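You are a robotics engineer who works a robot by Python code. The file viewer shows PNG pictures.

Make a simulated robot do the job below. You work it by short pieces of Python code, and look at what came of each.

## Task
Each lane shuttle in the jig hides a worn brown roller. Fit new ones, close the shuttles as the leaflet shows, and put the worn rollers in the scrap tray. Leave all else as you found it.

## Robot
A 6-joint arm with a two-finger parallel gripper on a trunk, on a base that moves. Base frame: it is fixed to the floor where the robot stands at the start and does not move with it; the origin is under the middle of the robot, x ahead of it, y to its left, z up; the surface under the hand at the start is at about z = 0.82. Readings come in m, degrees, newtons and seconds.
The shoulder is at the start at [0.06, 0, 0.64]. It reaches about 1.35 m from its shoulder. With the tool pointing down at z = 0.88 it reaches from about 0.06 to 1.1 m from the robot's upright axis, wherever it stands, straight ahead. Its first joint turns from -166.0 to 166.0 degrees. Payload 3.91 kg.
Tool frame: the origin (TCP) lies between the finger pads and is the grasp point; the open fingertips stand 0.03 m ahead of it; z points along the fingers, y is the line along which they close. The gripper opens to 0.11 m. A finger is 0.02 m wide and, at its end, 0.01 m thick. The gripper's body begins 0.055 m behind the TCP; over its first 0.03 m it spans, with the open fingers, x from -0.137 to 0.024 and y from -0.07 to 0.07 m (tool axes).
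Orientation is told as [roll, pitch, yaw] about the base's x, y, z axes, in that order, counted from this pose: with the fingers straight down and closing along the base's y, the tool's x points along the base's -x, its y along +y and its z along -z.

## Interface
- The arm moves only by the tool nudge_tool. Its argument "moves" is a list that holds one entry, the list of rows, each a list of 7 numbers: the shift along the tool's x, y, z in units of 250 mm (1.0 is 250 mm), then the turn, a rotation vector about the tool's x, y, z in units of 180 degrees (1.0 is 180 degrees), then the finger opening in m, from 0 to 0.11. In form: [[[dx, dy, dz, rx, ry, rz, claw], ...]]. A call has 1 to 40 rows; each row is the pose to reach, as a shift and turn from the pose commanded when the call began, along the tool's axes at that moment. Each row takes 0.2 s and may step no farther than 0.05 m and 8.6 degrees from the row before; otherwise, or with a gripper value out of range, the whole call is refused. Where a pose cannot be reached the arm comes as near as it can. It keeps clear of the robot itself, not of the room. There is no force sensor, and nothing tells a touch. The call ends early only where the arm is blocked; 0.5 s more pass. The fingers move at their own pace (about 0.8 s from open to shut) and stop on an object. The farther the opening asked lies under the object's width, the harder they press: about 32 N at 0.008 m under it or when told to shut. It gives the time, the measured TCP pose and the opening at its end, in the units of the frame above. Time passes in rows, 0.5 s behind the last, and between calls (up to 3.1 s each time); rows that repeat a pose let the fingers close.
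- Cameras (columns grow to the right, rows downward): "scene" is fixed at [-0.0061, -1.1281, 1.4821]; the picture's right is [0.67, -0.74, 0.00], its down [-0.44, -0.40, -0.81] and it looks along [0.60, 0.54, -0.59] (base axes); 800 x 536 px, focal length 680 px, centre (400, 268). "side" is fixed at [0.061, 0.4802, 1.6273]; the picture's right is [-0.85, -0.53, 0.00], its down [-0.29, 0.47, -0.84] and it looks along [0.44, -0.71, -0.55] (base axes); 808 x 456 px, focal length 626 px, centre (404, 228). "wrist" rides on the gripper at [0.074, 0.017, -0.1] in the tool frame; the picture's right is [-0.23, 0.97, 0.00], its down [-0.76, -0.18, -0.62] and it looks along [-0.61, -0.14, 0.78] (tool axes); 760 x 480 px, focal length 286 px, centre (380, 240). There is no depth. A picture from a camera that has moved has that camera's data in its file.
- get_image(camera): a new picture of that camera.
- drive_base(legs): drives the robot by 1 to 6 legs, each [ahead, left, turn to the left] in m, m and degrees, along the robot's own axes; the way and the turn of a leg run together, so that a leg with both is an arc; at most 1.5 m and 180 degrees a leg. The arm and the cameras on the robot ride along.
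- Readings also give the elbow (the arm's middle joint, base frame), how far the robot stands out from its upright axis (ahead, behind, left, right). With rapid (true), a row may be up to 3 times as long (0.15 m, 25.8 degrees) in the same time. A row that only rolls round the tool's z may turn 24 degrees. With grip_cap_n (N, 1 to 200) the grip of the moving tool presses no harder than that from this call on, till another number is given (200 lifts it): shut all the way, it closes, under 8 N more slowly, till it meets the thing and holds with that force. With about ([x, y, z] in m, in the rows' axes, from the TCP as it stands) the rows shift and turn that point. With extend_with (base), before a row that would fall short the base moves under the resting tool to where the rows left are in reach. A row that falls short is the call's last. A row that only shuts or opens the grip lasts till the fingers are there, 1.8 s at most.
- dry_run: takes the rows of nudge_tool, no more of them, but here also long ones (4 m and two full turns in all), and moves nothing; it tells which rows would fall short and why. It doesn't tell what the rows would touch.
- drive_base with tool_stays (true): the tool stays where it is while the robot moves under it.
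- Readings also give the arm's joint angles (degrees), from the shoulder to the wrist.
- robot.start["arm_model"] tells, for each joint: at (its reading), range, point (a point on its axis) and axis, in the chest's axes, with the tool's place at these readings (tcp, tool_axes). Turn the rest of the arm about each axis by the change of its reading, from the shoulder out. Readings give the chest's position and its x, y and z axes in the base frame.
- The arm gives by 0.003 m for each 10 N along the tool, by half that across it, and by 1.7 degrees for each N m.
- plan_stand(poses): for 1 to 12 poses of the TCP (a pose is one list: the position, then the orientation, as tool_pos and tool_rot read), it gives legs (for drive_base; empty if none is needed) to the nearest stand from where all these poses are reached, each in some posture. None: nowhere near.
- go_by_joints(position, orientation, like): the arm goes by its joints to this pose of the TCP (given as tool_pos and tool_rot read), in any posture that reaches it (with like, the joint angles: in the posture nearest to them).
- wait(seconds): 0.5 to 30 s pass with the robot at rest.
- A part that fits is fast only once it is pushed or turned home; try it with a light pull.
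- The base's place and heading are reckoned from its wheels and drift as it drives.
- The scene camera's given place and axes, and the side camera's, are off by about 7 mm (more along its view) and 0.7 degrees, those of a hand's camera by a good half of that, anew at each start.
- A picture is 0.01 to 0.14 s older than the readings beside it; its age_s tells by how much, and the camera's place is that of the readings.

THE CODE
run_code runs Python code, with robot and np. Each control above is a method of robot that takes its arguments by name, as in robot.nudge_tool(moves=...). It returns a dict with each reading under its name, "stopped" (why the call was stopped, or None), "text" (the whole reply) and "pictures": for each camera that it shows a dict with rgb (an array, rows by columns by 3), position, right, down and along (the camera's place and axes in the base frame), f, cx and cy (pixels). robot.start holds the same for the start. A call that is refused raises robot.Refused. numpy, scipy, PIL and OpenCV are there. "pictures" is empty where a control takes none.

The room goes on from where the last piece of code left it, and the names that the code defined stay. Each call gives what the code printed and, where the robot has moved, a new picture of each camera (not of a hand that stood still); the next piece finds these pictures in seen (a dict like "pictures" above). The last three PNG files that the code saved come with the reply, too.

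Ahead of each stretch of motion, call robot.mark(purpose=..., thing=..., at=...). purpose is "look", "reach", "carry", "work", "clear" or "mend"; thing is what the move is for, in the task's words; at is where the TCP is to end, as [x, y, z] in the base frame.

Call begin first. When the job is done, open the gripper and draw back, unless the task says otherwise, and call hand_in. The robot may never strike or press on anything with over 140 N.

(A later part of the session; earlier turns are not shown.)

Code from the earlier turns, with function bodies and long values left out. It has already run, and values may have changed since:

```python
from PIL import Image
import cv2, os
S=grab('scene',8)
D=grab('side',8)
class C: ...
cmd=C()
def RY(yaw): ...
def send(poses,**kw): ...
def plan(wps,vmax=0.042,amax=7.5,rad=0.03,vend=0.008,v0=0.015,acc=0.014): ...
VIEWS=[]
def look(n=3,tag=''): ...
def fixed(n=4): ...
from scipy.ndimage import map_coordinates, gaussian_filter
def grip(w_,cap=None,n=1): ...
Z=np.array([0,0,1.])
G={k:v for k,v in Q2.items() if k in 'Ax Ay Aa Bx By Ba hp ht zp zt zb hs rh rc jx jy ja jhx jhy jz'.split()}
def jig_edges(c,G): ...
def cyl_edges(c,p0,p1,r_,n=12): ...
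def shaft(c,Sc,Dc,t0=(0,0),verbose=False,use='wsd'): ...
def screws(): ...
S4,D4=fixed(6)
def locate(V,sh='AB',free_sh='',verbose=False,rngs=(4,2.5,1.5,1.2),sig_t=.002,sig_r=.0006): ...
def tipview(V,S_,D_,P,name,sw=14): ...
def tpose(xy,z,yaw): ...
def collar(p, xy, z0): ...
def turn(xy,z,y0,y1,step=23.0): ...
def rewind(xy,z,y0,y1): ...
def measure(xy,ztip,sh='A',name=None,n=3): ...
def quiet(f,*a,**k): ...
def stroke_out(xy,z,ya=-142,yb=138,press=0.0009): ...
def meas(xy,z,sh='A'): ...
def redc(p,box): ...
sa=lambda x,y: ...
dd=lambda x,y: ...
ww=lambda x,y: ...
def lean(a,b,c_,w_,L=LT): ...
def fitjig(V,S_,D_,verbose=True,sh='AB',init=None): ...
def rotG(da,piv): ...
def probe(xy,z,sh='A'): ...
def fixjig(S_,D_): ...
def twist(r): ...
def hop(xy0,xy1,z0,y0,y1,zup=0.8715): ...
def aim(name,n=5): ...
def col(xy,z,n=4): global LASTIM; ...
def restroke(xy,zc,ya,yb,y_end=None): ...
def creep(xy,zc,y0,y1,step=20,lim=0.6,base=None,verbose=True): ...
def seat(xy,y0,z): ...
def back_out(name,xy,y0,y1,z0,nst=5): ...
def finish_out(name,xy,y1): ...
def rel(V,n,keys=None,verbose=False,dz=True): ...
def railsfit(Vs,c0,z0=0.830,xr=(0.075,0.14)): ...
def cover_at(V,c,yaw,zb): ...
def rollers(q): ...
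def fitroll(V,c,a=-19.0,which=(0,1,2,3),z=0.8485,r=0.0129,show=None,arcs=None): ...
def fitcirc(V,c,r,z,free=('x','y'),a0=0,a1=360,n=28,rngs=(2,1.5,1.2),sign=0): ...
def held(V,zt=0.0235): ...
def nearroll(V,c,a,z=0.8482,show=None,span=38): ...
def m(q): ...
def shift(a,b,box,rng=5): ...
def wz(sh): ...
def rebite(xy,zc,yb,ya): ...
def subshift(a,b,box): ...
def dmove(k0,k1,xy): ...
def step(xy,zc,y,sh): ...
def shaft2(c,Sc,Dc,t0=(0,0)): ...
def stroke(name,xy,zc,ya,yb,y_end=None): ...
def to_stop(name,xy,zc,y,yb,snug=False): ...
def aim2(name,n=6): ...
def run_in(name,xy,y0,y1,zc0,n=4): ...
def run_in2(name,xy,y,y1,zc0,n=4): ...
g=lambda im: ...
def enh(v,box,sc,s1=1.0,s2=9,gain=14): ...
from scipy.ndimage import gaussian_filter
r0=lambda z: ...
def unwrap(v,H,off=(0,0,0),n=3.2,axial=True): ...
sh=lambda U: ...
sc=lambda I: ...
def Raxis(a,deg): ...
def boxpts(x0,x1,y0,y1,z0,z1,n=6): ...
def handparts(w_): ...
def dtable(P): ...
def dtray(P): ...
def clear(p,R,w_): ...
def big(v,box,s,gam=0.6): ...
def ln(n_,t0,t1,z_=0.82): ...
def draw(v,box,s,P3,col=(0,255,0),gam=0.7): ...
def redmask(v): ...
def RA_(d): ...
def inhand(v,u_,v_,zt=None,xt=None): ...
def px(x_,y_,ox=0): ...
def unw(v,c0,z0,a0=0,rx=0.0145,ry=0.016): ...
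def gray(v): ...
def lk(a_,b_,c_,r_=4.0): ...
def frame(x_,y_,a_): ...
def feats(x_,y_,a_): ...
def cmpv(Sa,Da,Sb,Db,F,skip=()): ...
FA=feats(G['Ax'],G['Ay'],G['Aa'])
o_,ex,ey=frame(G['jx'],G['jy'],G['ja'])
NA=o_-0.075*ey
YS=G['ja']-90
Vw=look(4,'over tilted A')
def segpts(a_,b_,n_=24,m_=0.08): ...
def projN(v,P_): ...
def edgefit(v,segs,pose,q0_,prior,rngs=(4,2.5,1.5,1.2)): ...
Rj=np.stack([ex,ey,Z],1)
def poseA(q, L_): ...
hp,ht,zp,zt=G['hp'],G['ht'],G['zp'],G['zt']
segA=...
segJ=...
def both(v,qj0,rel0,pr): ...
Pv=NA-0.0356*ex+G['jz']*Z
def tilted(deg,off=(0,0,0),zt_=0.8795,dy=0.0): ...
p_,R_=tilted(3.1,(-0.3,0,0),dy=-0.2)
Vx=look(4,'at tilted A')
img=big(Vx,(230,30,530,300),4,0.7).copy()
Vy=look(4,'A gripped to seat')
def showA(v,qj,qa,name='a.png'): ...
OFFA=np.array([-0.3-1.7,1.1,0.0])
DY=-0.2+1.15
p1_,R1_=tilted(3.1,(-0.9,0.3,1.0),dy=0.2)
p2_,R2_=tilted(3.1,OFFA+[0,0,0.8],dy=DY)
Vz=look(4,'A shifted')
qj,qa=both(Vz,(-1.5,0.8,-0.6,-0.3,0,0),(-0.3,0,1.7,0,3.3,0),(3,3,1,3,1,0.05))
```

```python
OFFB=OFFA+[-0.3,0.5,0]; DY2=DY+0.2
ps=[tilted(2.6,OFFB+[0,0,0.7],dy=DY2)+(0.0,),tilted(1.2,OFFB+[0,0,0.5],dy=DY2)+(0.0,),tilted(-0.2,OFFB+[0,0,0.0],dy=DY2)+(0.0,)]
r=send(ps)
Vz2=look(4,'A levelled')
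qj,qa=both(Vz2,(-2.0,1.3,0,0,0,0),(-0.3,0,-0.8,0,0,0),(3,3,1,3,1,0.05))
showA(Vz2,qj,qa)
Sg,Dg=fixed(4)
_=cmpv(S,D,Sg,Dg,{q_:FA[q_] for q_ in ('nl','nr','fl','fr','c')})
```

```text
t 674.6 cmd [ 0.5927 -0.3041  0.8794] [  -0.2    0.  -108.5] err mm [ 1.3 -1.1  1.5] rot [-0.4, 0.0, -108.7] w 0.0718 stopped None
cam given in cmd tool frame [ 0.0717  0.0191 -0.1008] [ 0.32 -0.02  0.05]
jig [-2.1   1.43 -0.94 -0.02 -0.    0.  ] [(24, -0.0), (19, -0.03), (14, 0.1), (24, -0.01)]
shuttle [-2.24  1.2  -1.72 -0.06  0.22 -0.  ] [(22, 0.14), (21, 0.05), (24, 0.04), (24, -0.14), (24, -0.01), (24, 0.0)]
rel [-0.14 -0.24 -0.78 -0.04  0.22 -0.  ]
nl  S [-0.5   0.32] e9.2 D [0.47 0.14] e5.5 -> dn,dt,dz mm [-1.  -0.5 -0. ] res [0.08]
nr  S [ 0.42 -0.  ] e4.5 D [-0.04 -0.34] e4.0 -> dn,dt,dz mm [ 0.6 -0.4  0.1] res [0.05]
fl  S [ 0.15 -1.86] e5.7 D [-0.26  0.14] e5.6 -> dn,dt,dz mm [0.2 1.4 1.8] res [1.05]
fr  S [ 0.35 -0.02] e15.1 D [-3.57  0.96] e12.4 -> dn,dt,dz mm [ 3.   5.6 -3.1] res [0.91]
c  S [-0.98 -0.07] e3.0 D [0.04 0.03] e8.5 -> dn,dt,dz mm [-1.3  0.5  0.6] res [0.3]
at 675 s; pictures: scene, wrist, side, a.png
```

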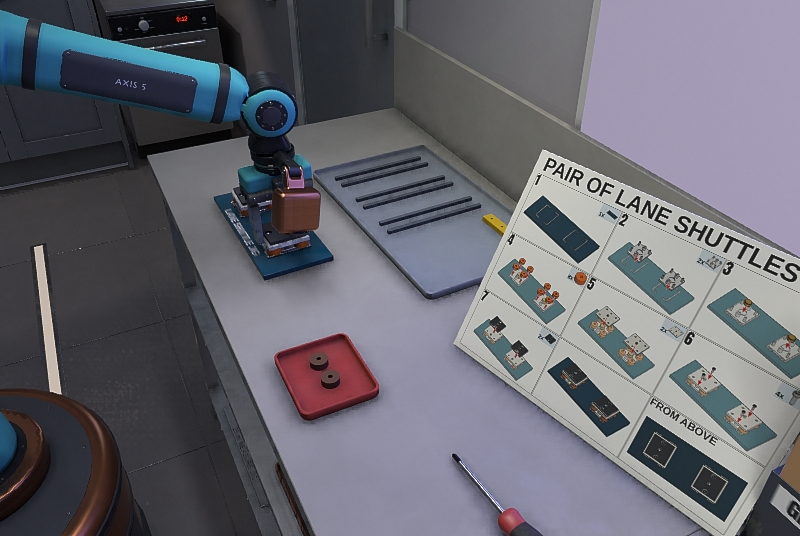

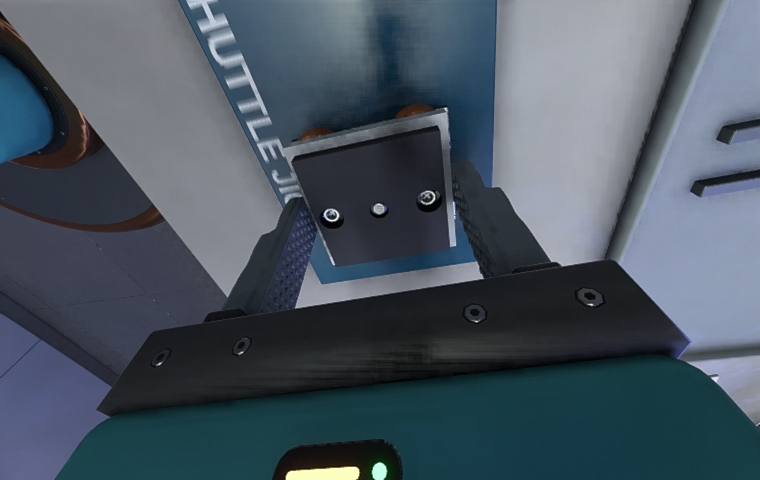

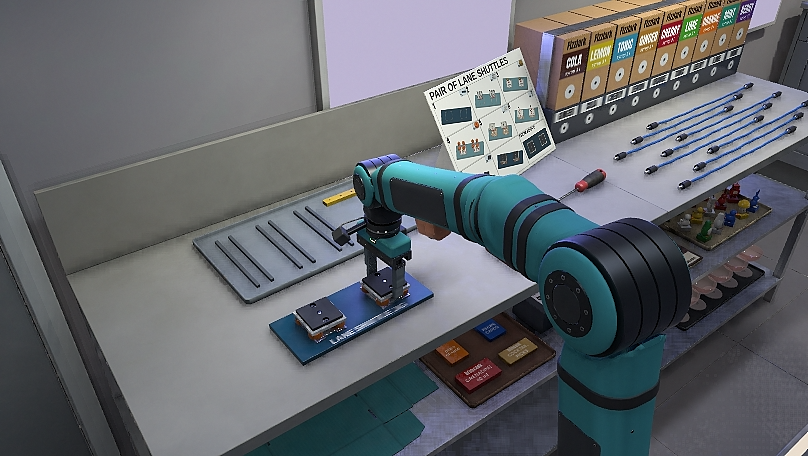

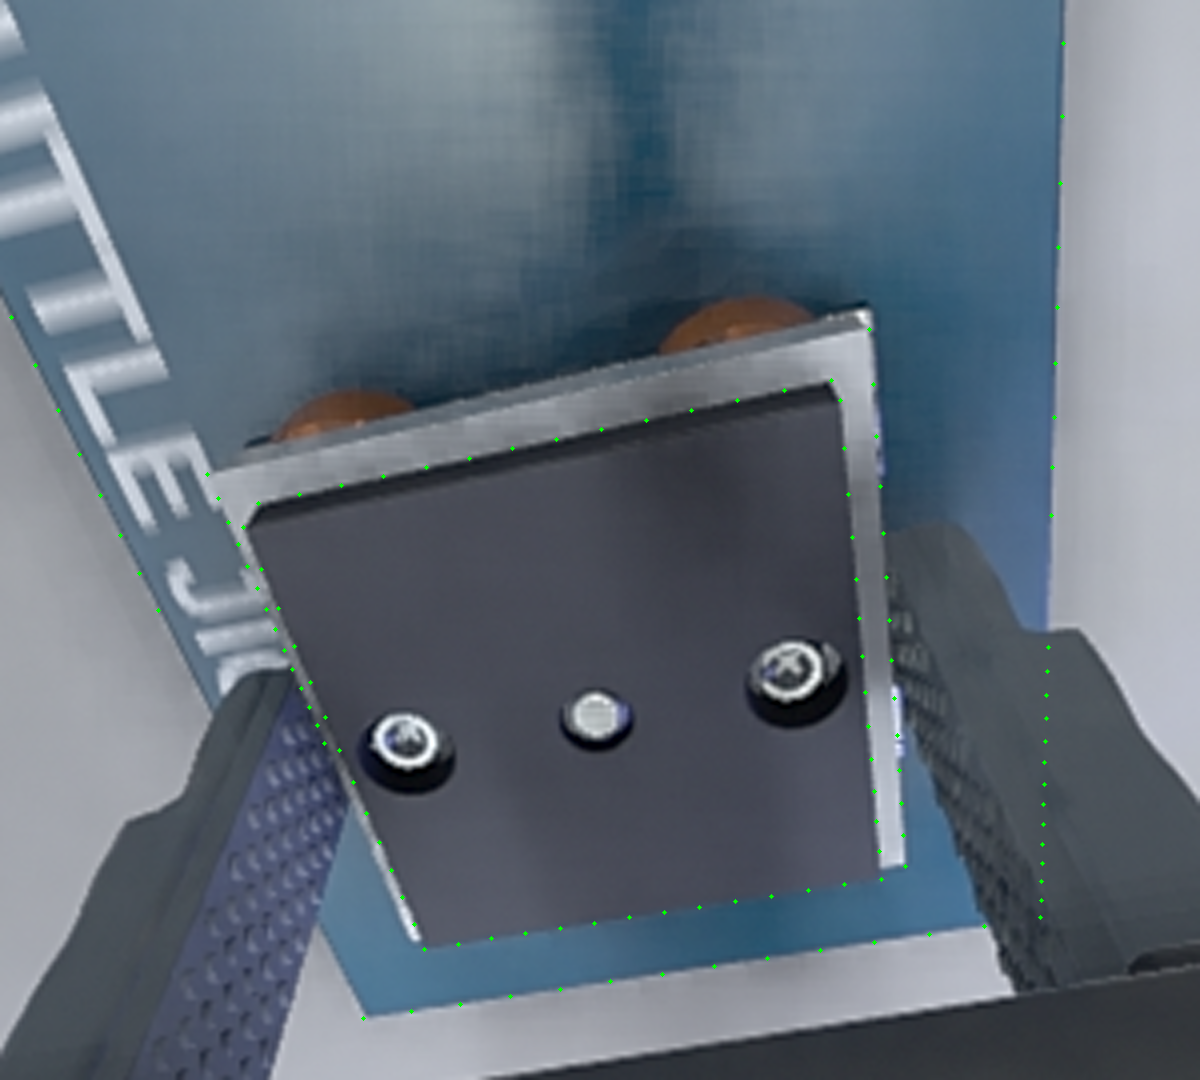

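```python
END2=np.array([0.55,-0.29,1.05])
robot.mark(purpose='clear', thing='right lane shuttle', at=[float(x) for x in END2])
p0_,R0_=cmd.p.copy(),cmd.R.copy()
ps=[(p0_,R0_,0.088)]+plan([(p0_+0.05*Z,RY(-108.5),0.09),(END2,RY(-108.5),0.09)],rad=0.025,vmax=0.04,v0=0.012,vend=0.012)
ps=[(p_,R_,max(w_,0.088)) for p_,R_,w_ in ps]
r=send(ps)
Vf=look(4,'final')
Sh,Dh=fixed(8)
print('A'); _=cmpv(S,D,Sh,Dh,{q_:FA[q_] for q_ in ('nl','nr','fl','fr','c','s1')})
print('A far screw'); _=cmpv(S,D4,Sh,Dh,{q_:FA[q_] for q_ in ('s2',)})
print('B'); _=cmpv(S,D,Sh,Dh,feats(G['Bx'],G['By'],G['Ba']))
M=np.vstack([np.hstack([big(D,(265,250,440,370),5,0.8),big(Dh,(265,250,440,370),5,0.8)]),
             np.hstack([big(S,(185,170,360,290),5,0.8),big(Sh,(185,170,360,290),5,0.8)])])
Image.fromarray(M).save('a.png')
Image.fromarray(big(Vf,(300,0,560,230),5,0.7)).save('b.png')
```

```text
t 676.8 cmd [ 0.55 -0.29  1.05] [   0.     0.  -108.5] err mm [-0.3 -1.5  0.9] rot [-0.3, 0.0, -108.7] w 0.0896 stopped None
cam given in cmd tool frame [ 0.073   0.0197 -0.1011] [ 0.36 -0.1   0.04]
A
nl  S [0.01 0.16] e1.5 D [0.45 0.14] e5.5 -> dn,dt,dz mm [-0.3 -0.6 -0.1] res [0.2]
nr  S [0.55 0.11] e3.0 D [-0.05 -0.18] e3.9 -> dn,dt,dz mm [ 0.8 -0.4 -0.2] res [0.02]
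fl  S [-0.21 -0.22] e4.4 D [-0.11  0.15] e3.7 -> dn,dt,dz mm [-0.3  0.5  0.2] res [0.09]
fr  S [ 0.18 -0.24] e6.5 D [-0.41 -0.05] e3.3 -> dn,dt,dz mm [0.6 0.6 0. ] res [0.03]
c  S [0.09 0.03] e1.8 D [-0.03 -0.01] e0.8 -> dn,dt,dz mm [ 0.1 -0.  -0.1] res [0.]
s1  S [0.01 0.  ] e5.1 D [ 0.13 -0.07] e5.3 -> dn,dt,dz mm [-0.1 -0.2  0.1] res [0.02]
A far screw
s2  S [-0.11 -0.08] e6.2 D [-0.27 -0.04] e12.9 -> dn,dt,dz mm [0.1 0.4 0.1] res [0.14]
B
c  S [-0.6   0.06] e3.1 D [1.01 0.99] e2.1 -> dn,dt,dz mm [-1.9 -0.4 -0.3] res [0.7]
s1  S [-1.29  0.81] e2.1 D [1.15 0.97] e4.6 -> dn,dt,dz mm [-2.7 -0.7 -0.7] res [0.01]
s2  S [-1.89  0.41] e3.5 D [0.84 0.84] e3.1 -> dn,dt,dz mm [-3.5  0.1  0.2] res [0.17]
nl  S [-1.76  0.43] e4.0 D [0.97 1.03] e4.3 -> dn,dt,dz mm [-3.4 -0.  -0. ] res [0.03]
nr  S [-1.99  0.57] e6.8 D [1.07 0.72] e5.3 -> dn,dt,dz mm [-3.5 -0.3  0.2] res [0.27]
fl  S [-0.42  0.12] e7.6 D [0.91 0.83] e3.8 -> dn,dt,dz mm [-1.5 -0.5 -0.4] res [0.59]
fr  S [-1.74  0.48] e4.4 D [1.08 0.53] e4.7 -> dn,dt,dz mm [-3.3 -0.6  0.4] res [0.21]
at 677 s; pictures: scene, wrist, side, a.png, b.png
```

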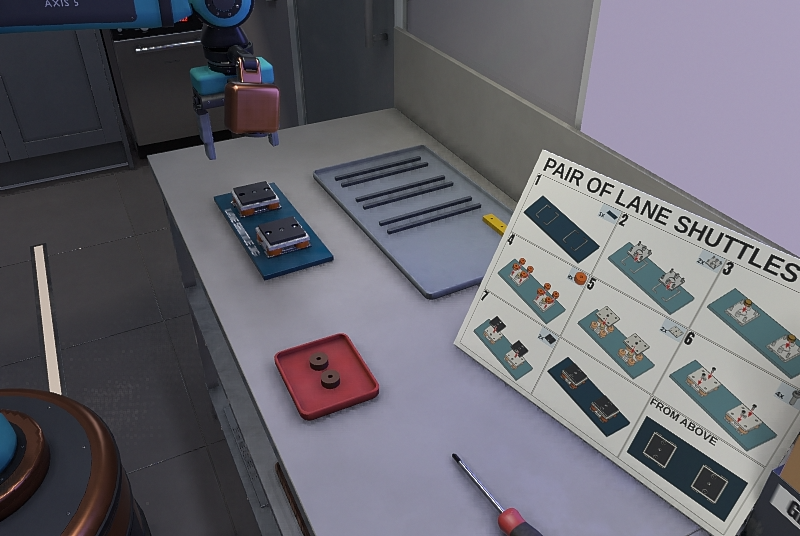

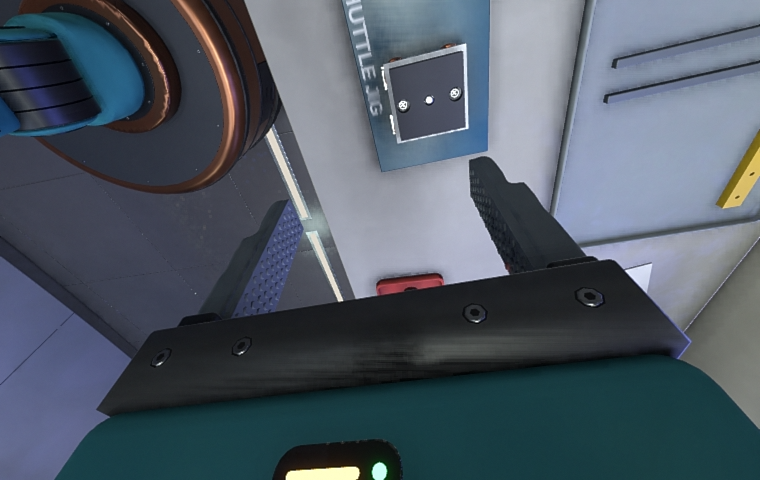

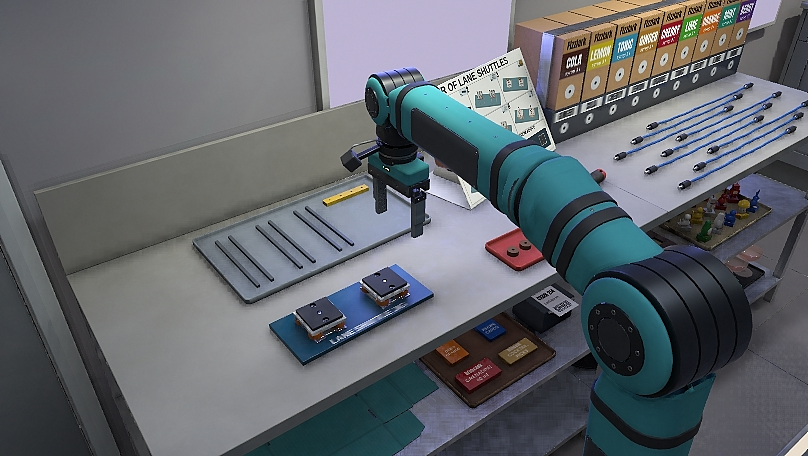

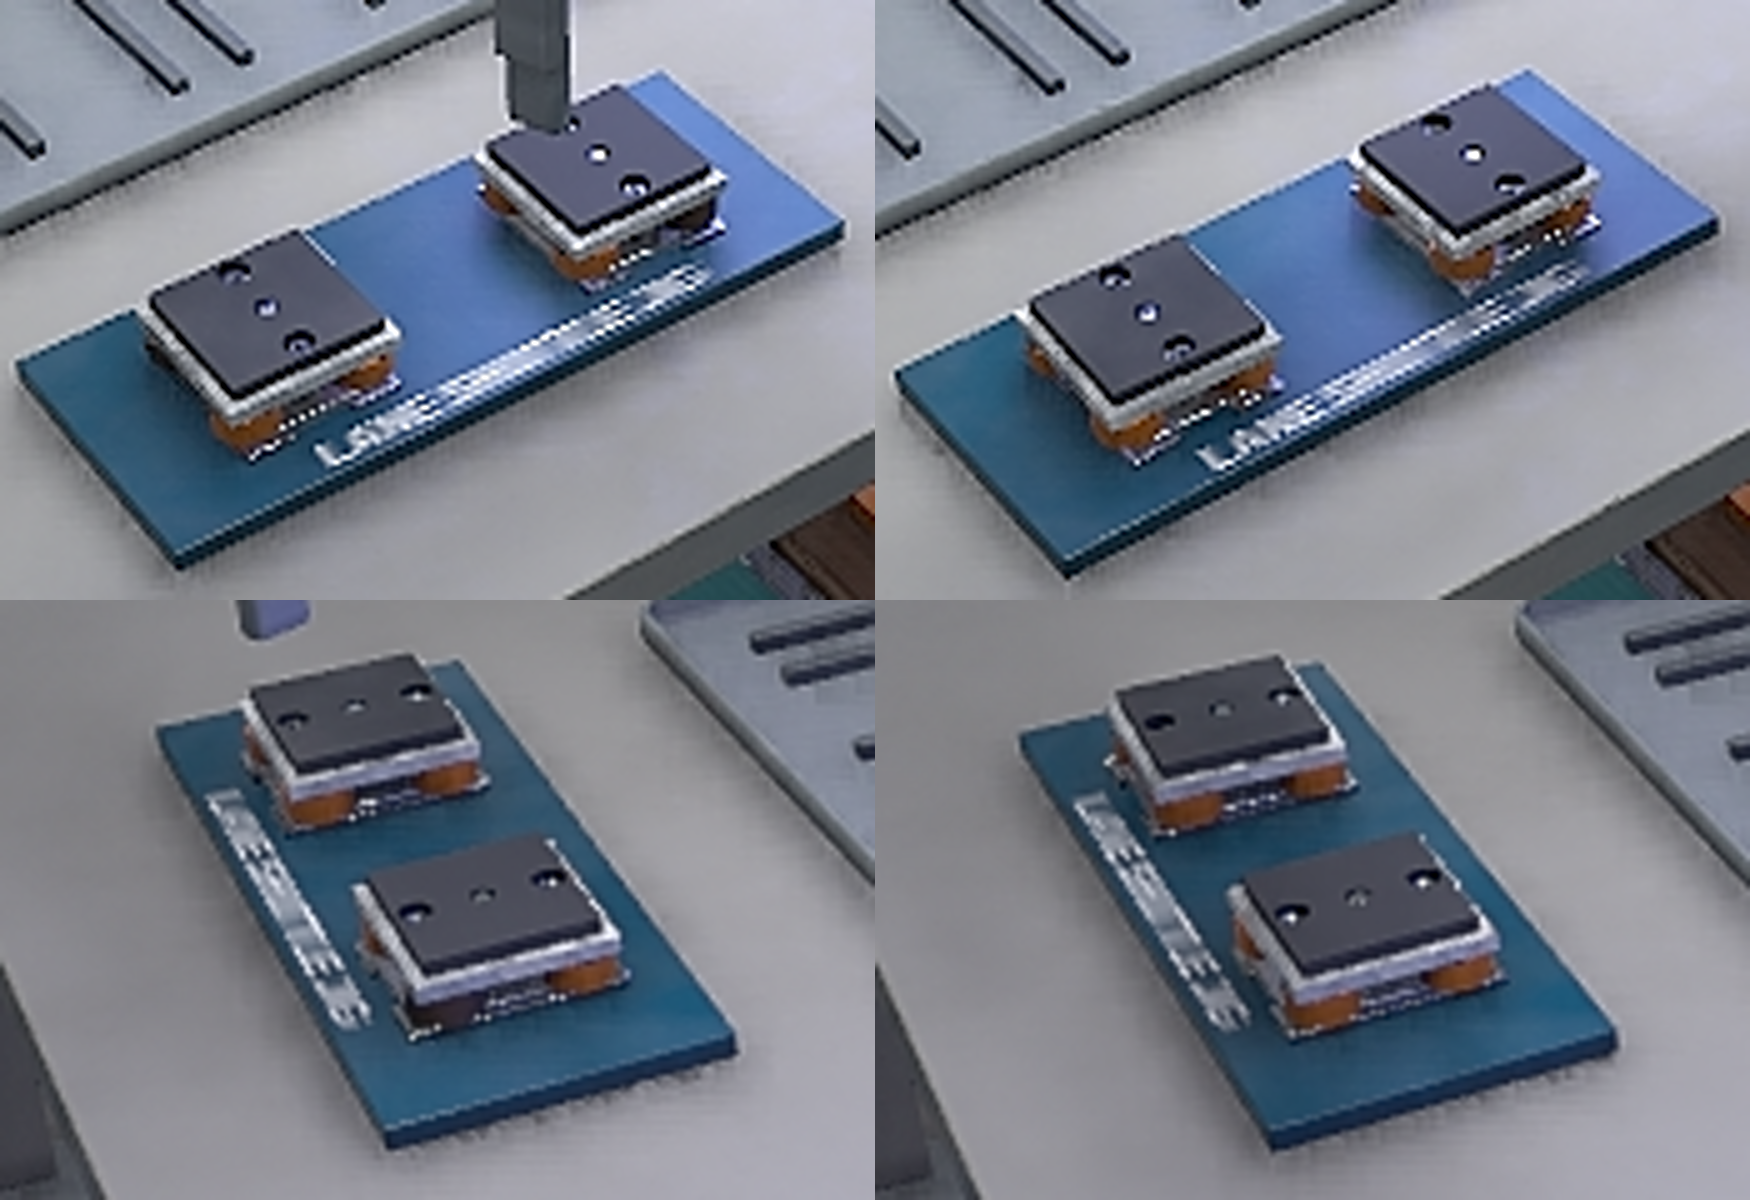

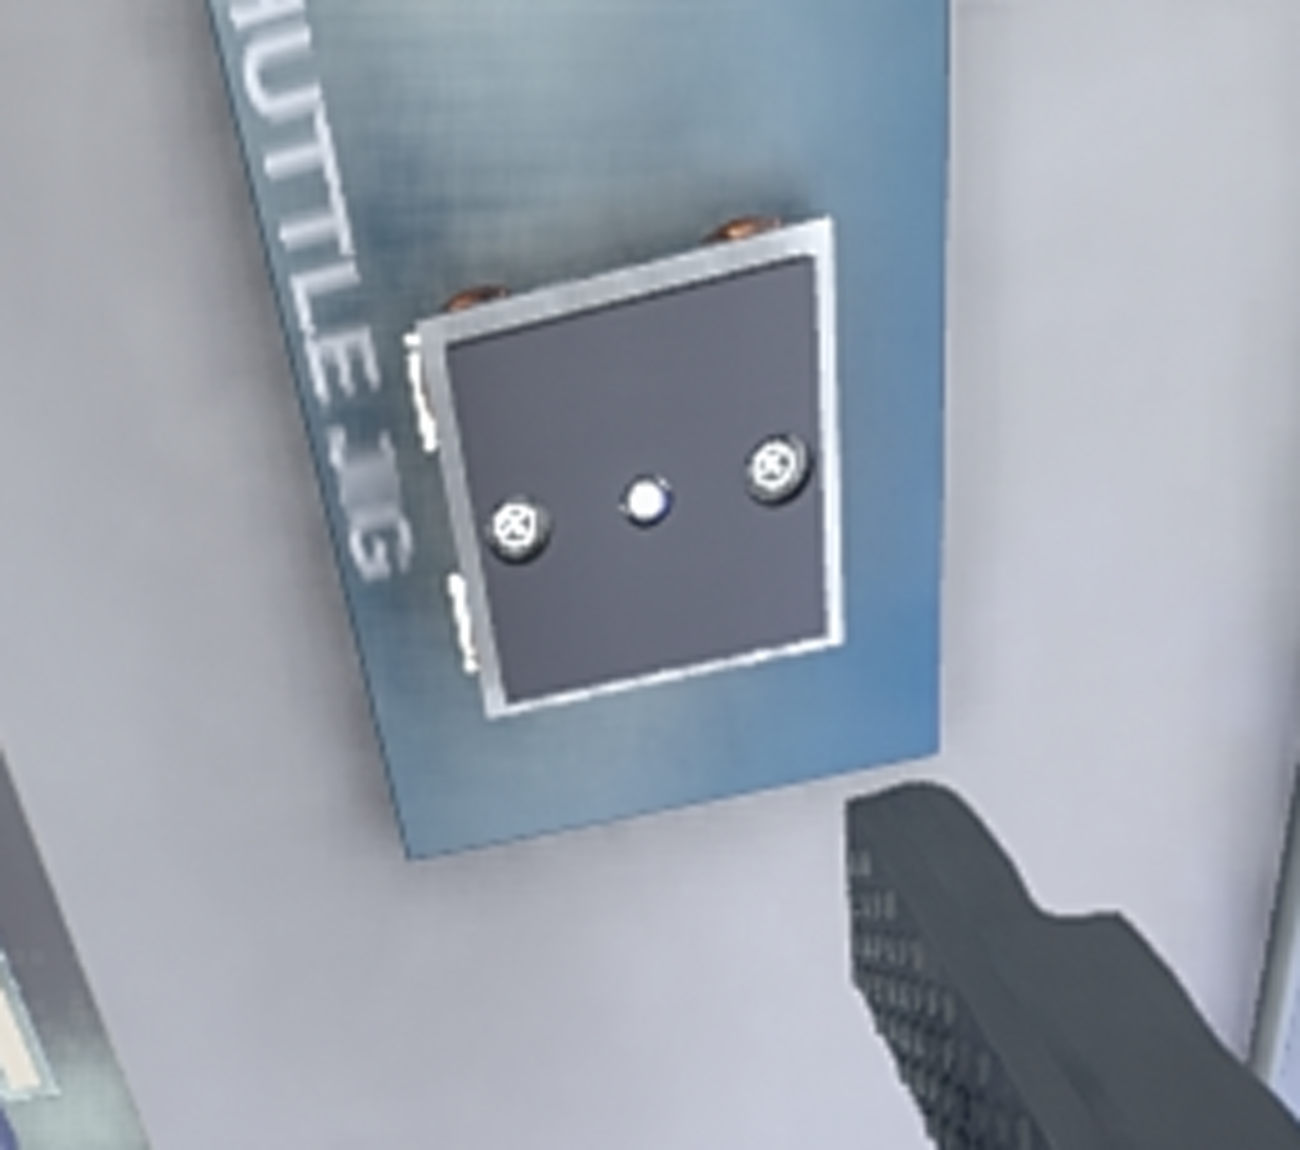

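```python
def headz(v,q_,label):
    out=[]
    im_=gaussian_filter(np.asarray(v['rgb']).astype(np.float32).mean(2),0.5)
    tiles=[]
    for sx in (-1,1):
        # rectify on the pad's top plane round the screw hole
        g_=np.arange(-0.009,0.009,0.00005); U_,W_=np.meshgrid(g_,g_)
        L_=np.stack([sx*G['hs']+U_.ravel(),-W_.ravel(),np.full(U_.size,G['zp'])],1)
        uv_=projN(v,poseA(q_,L_))
        T_=np.stack([map_coordinates(np.asarray(v['rgb'])[...,c_].astype(np.float32),[uv_[:,1],uv_[:,0]],order=3).reshape(U_.shape) for c_ in range(3)],-1)
        T_=np.ascontiguousarray((255*(T_.clip(0,255)/255)**0.55).astype(np.uint8))
        c3=poseA(q_,np.array([[sx*G['hs'],0,G['zp']]]))[0]; cam_=np.asarray(v['position']); d_=Rj.T@(cam_-c3)
        cv2.circle(T_,(180,180),int(G['rh']/0.00005),(0,255,0),1)
        for dep in (0,2,4,6,8):
            o2=d_[:2]/(d_[2]+dep*1e-3)*dep*1e-3
            cv2.circle(T_,(int(180+o2[0]/0.00005),int(180-o2[1]/0.00005)),2,(255,0,0),-1)
        cv2.putText(T_,label+(' near' if sx<0 else ' far'),(4,16),0,0.5,(255,255,0),1)
        tiles.append(T_)
    return np.vstack(tiles)
segA0=[((-hp,hp,zp),(-hp,-hp,zp),0),((-hp,hp,zp),(hp,hp,zp),0),((hp,hp,zp),(hp,-hp,zp),0),((-hp,-hp,zp),(hp,-hp,zp),0)]
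cols=[]
q8,e8=edgefit(VIEWS[0],segA0[1:],poseA,(0,0,-0.8,-1.5,0,0),(3,3,0.3,3,0.05,0.05)); print(np.round(q8,2),e8)
cols.append(headz(VIEWS[0],q8,'start'))
q76,_=edgefit(VIEWS[76],segA,poseA,(0,0,-1.4,0.8,0,0),(3,3,1,3,1,0.05)); cols.append(headz(VIEWS[76],q76,'unscrewed'))
qw,_=edgefit(Vw,segA,poseA,(-0.34,-0.13,-0.25,-1.69,3.27,0),(3,3,1,3,1,0.05),rngs=(1.5,1.2)); cols.append(headz(Vw,qw,'now (hover)'))
cols.append(headz(Vz2,qa,'now'))
Image.fromarray(np.hstack(cols)).save('a.png')
```

```text
[-1.75 -0.46 -0.65 -1.61 -0.    0.01] [(24, 0.01), (24, 0.0), (24, -0.01)]
at 677 s; pictures: a.png
```

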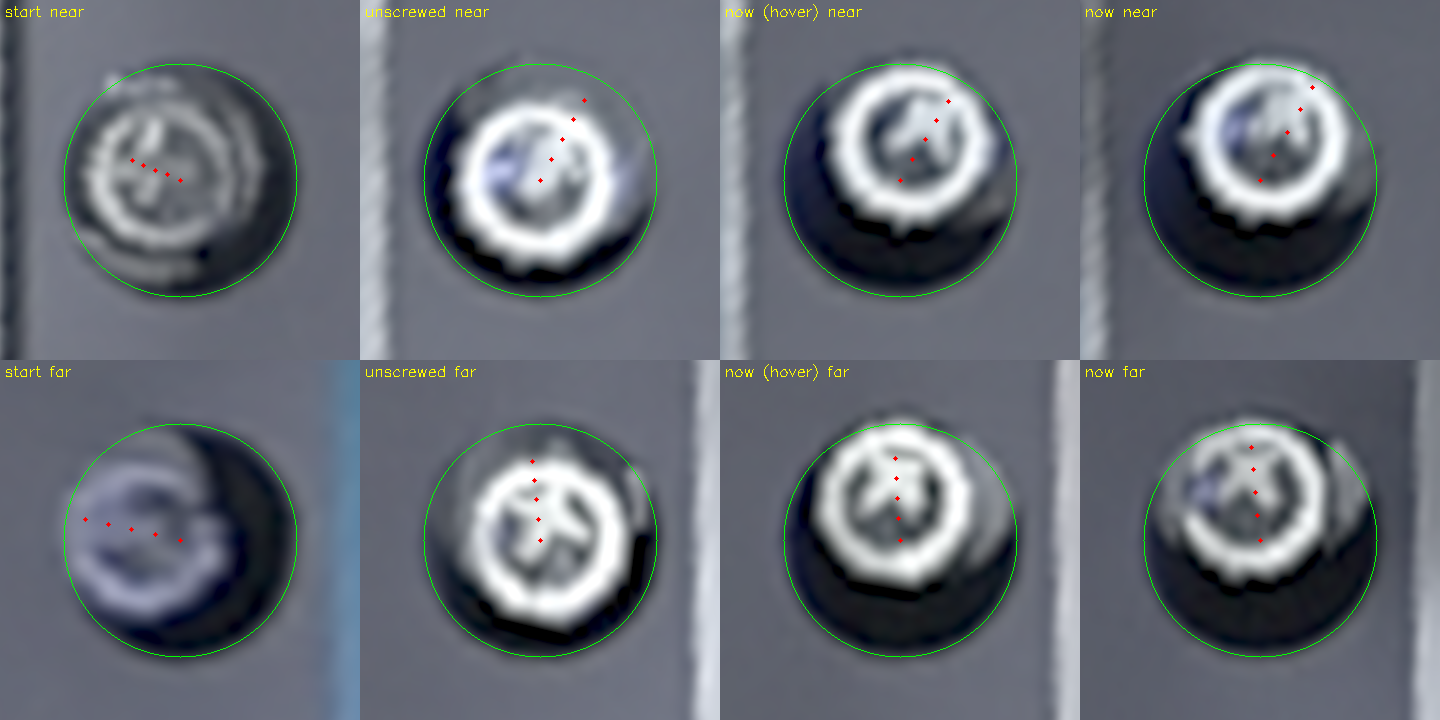

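Request:
hand_in()

```text
Handed in.
```

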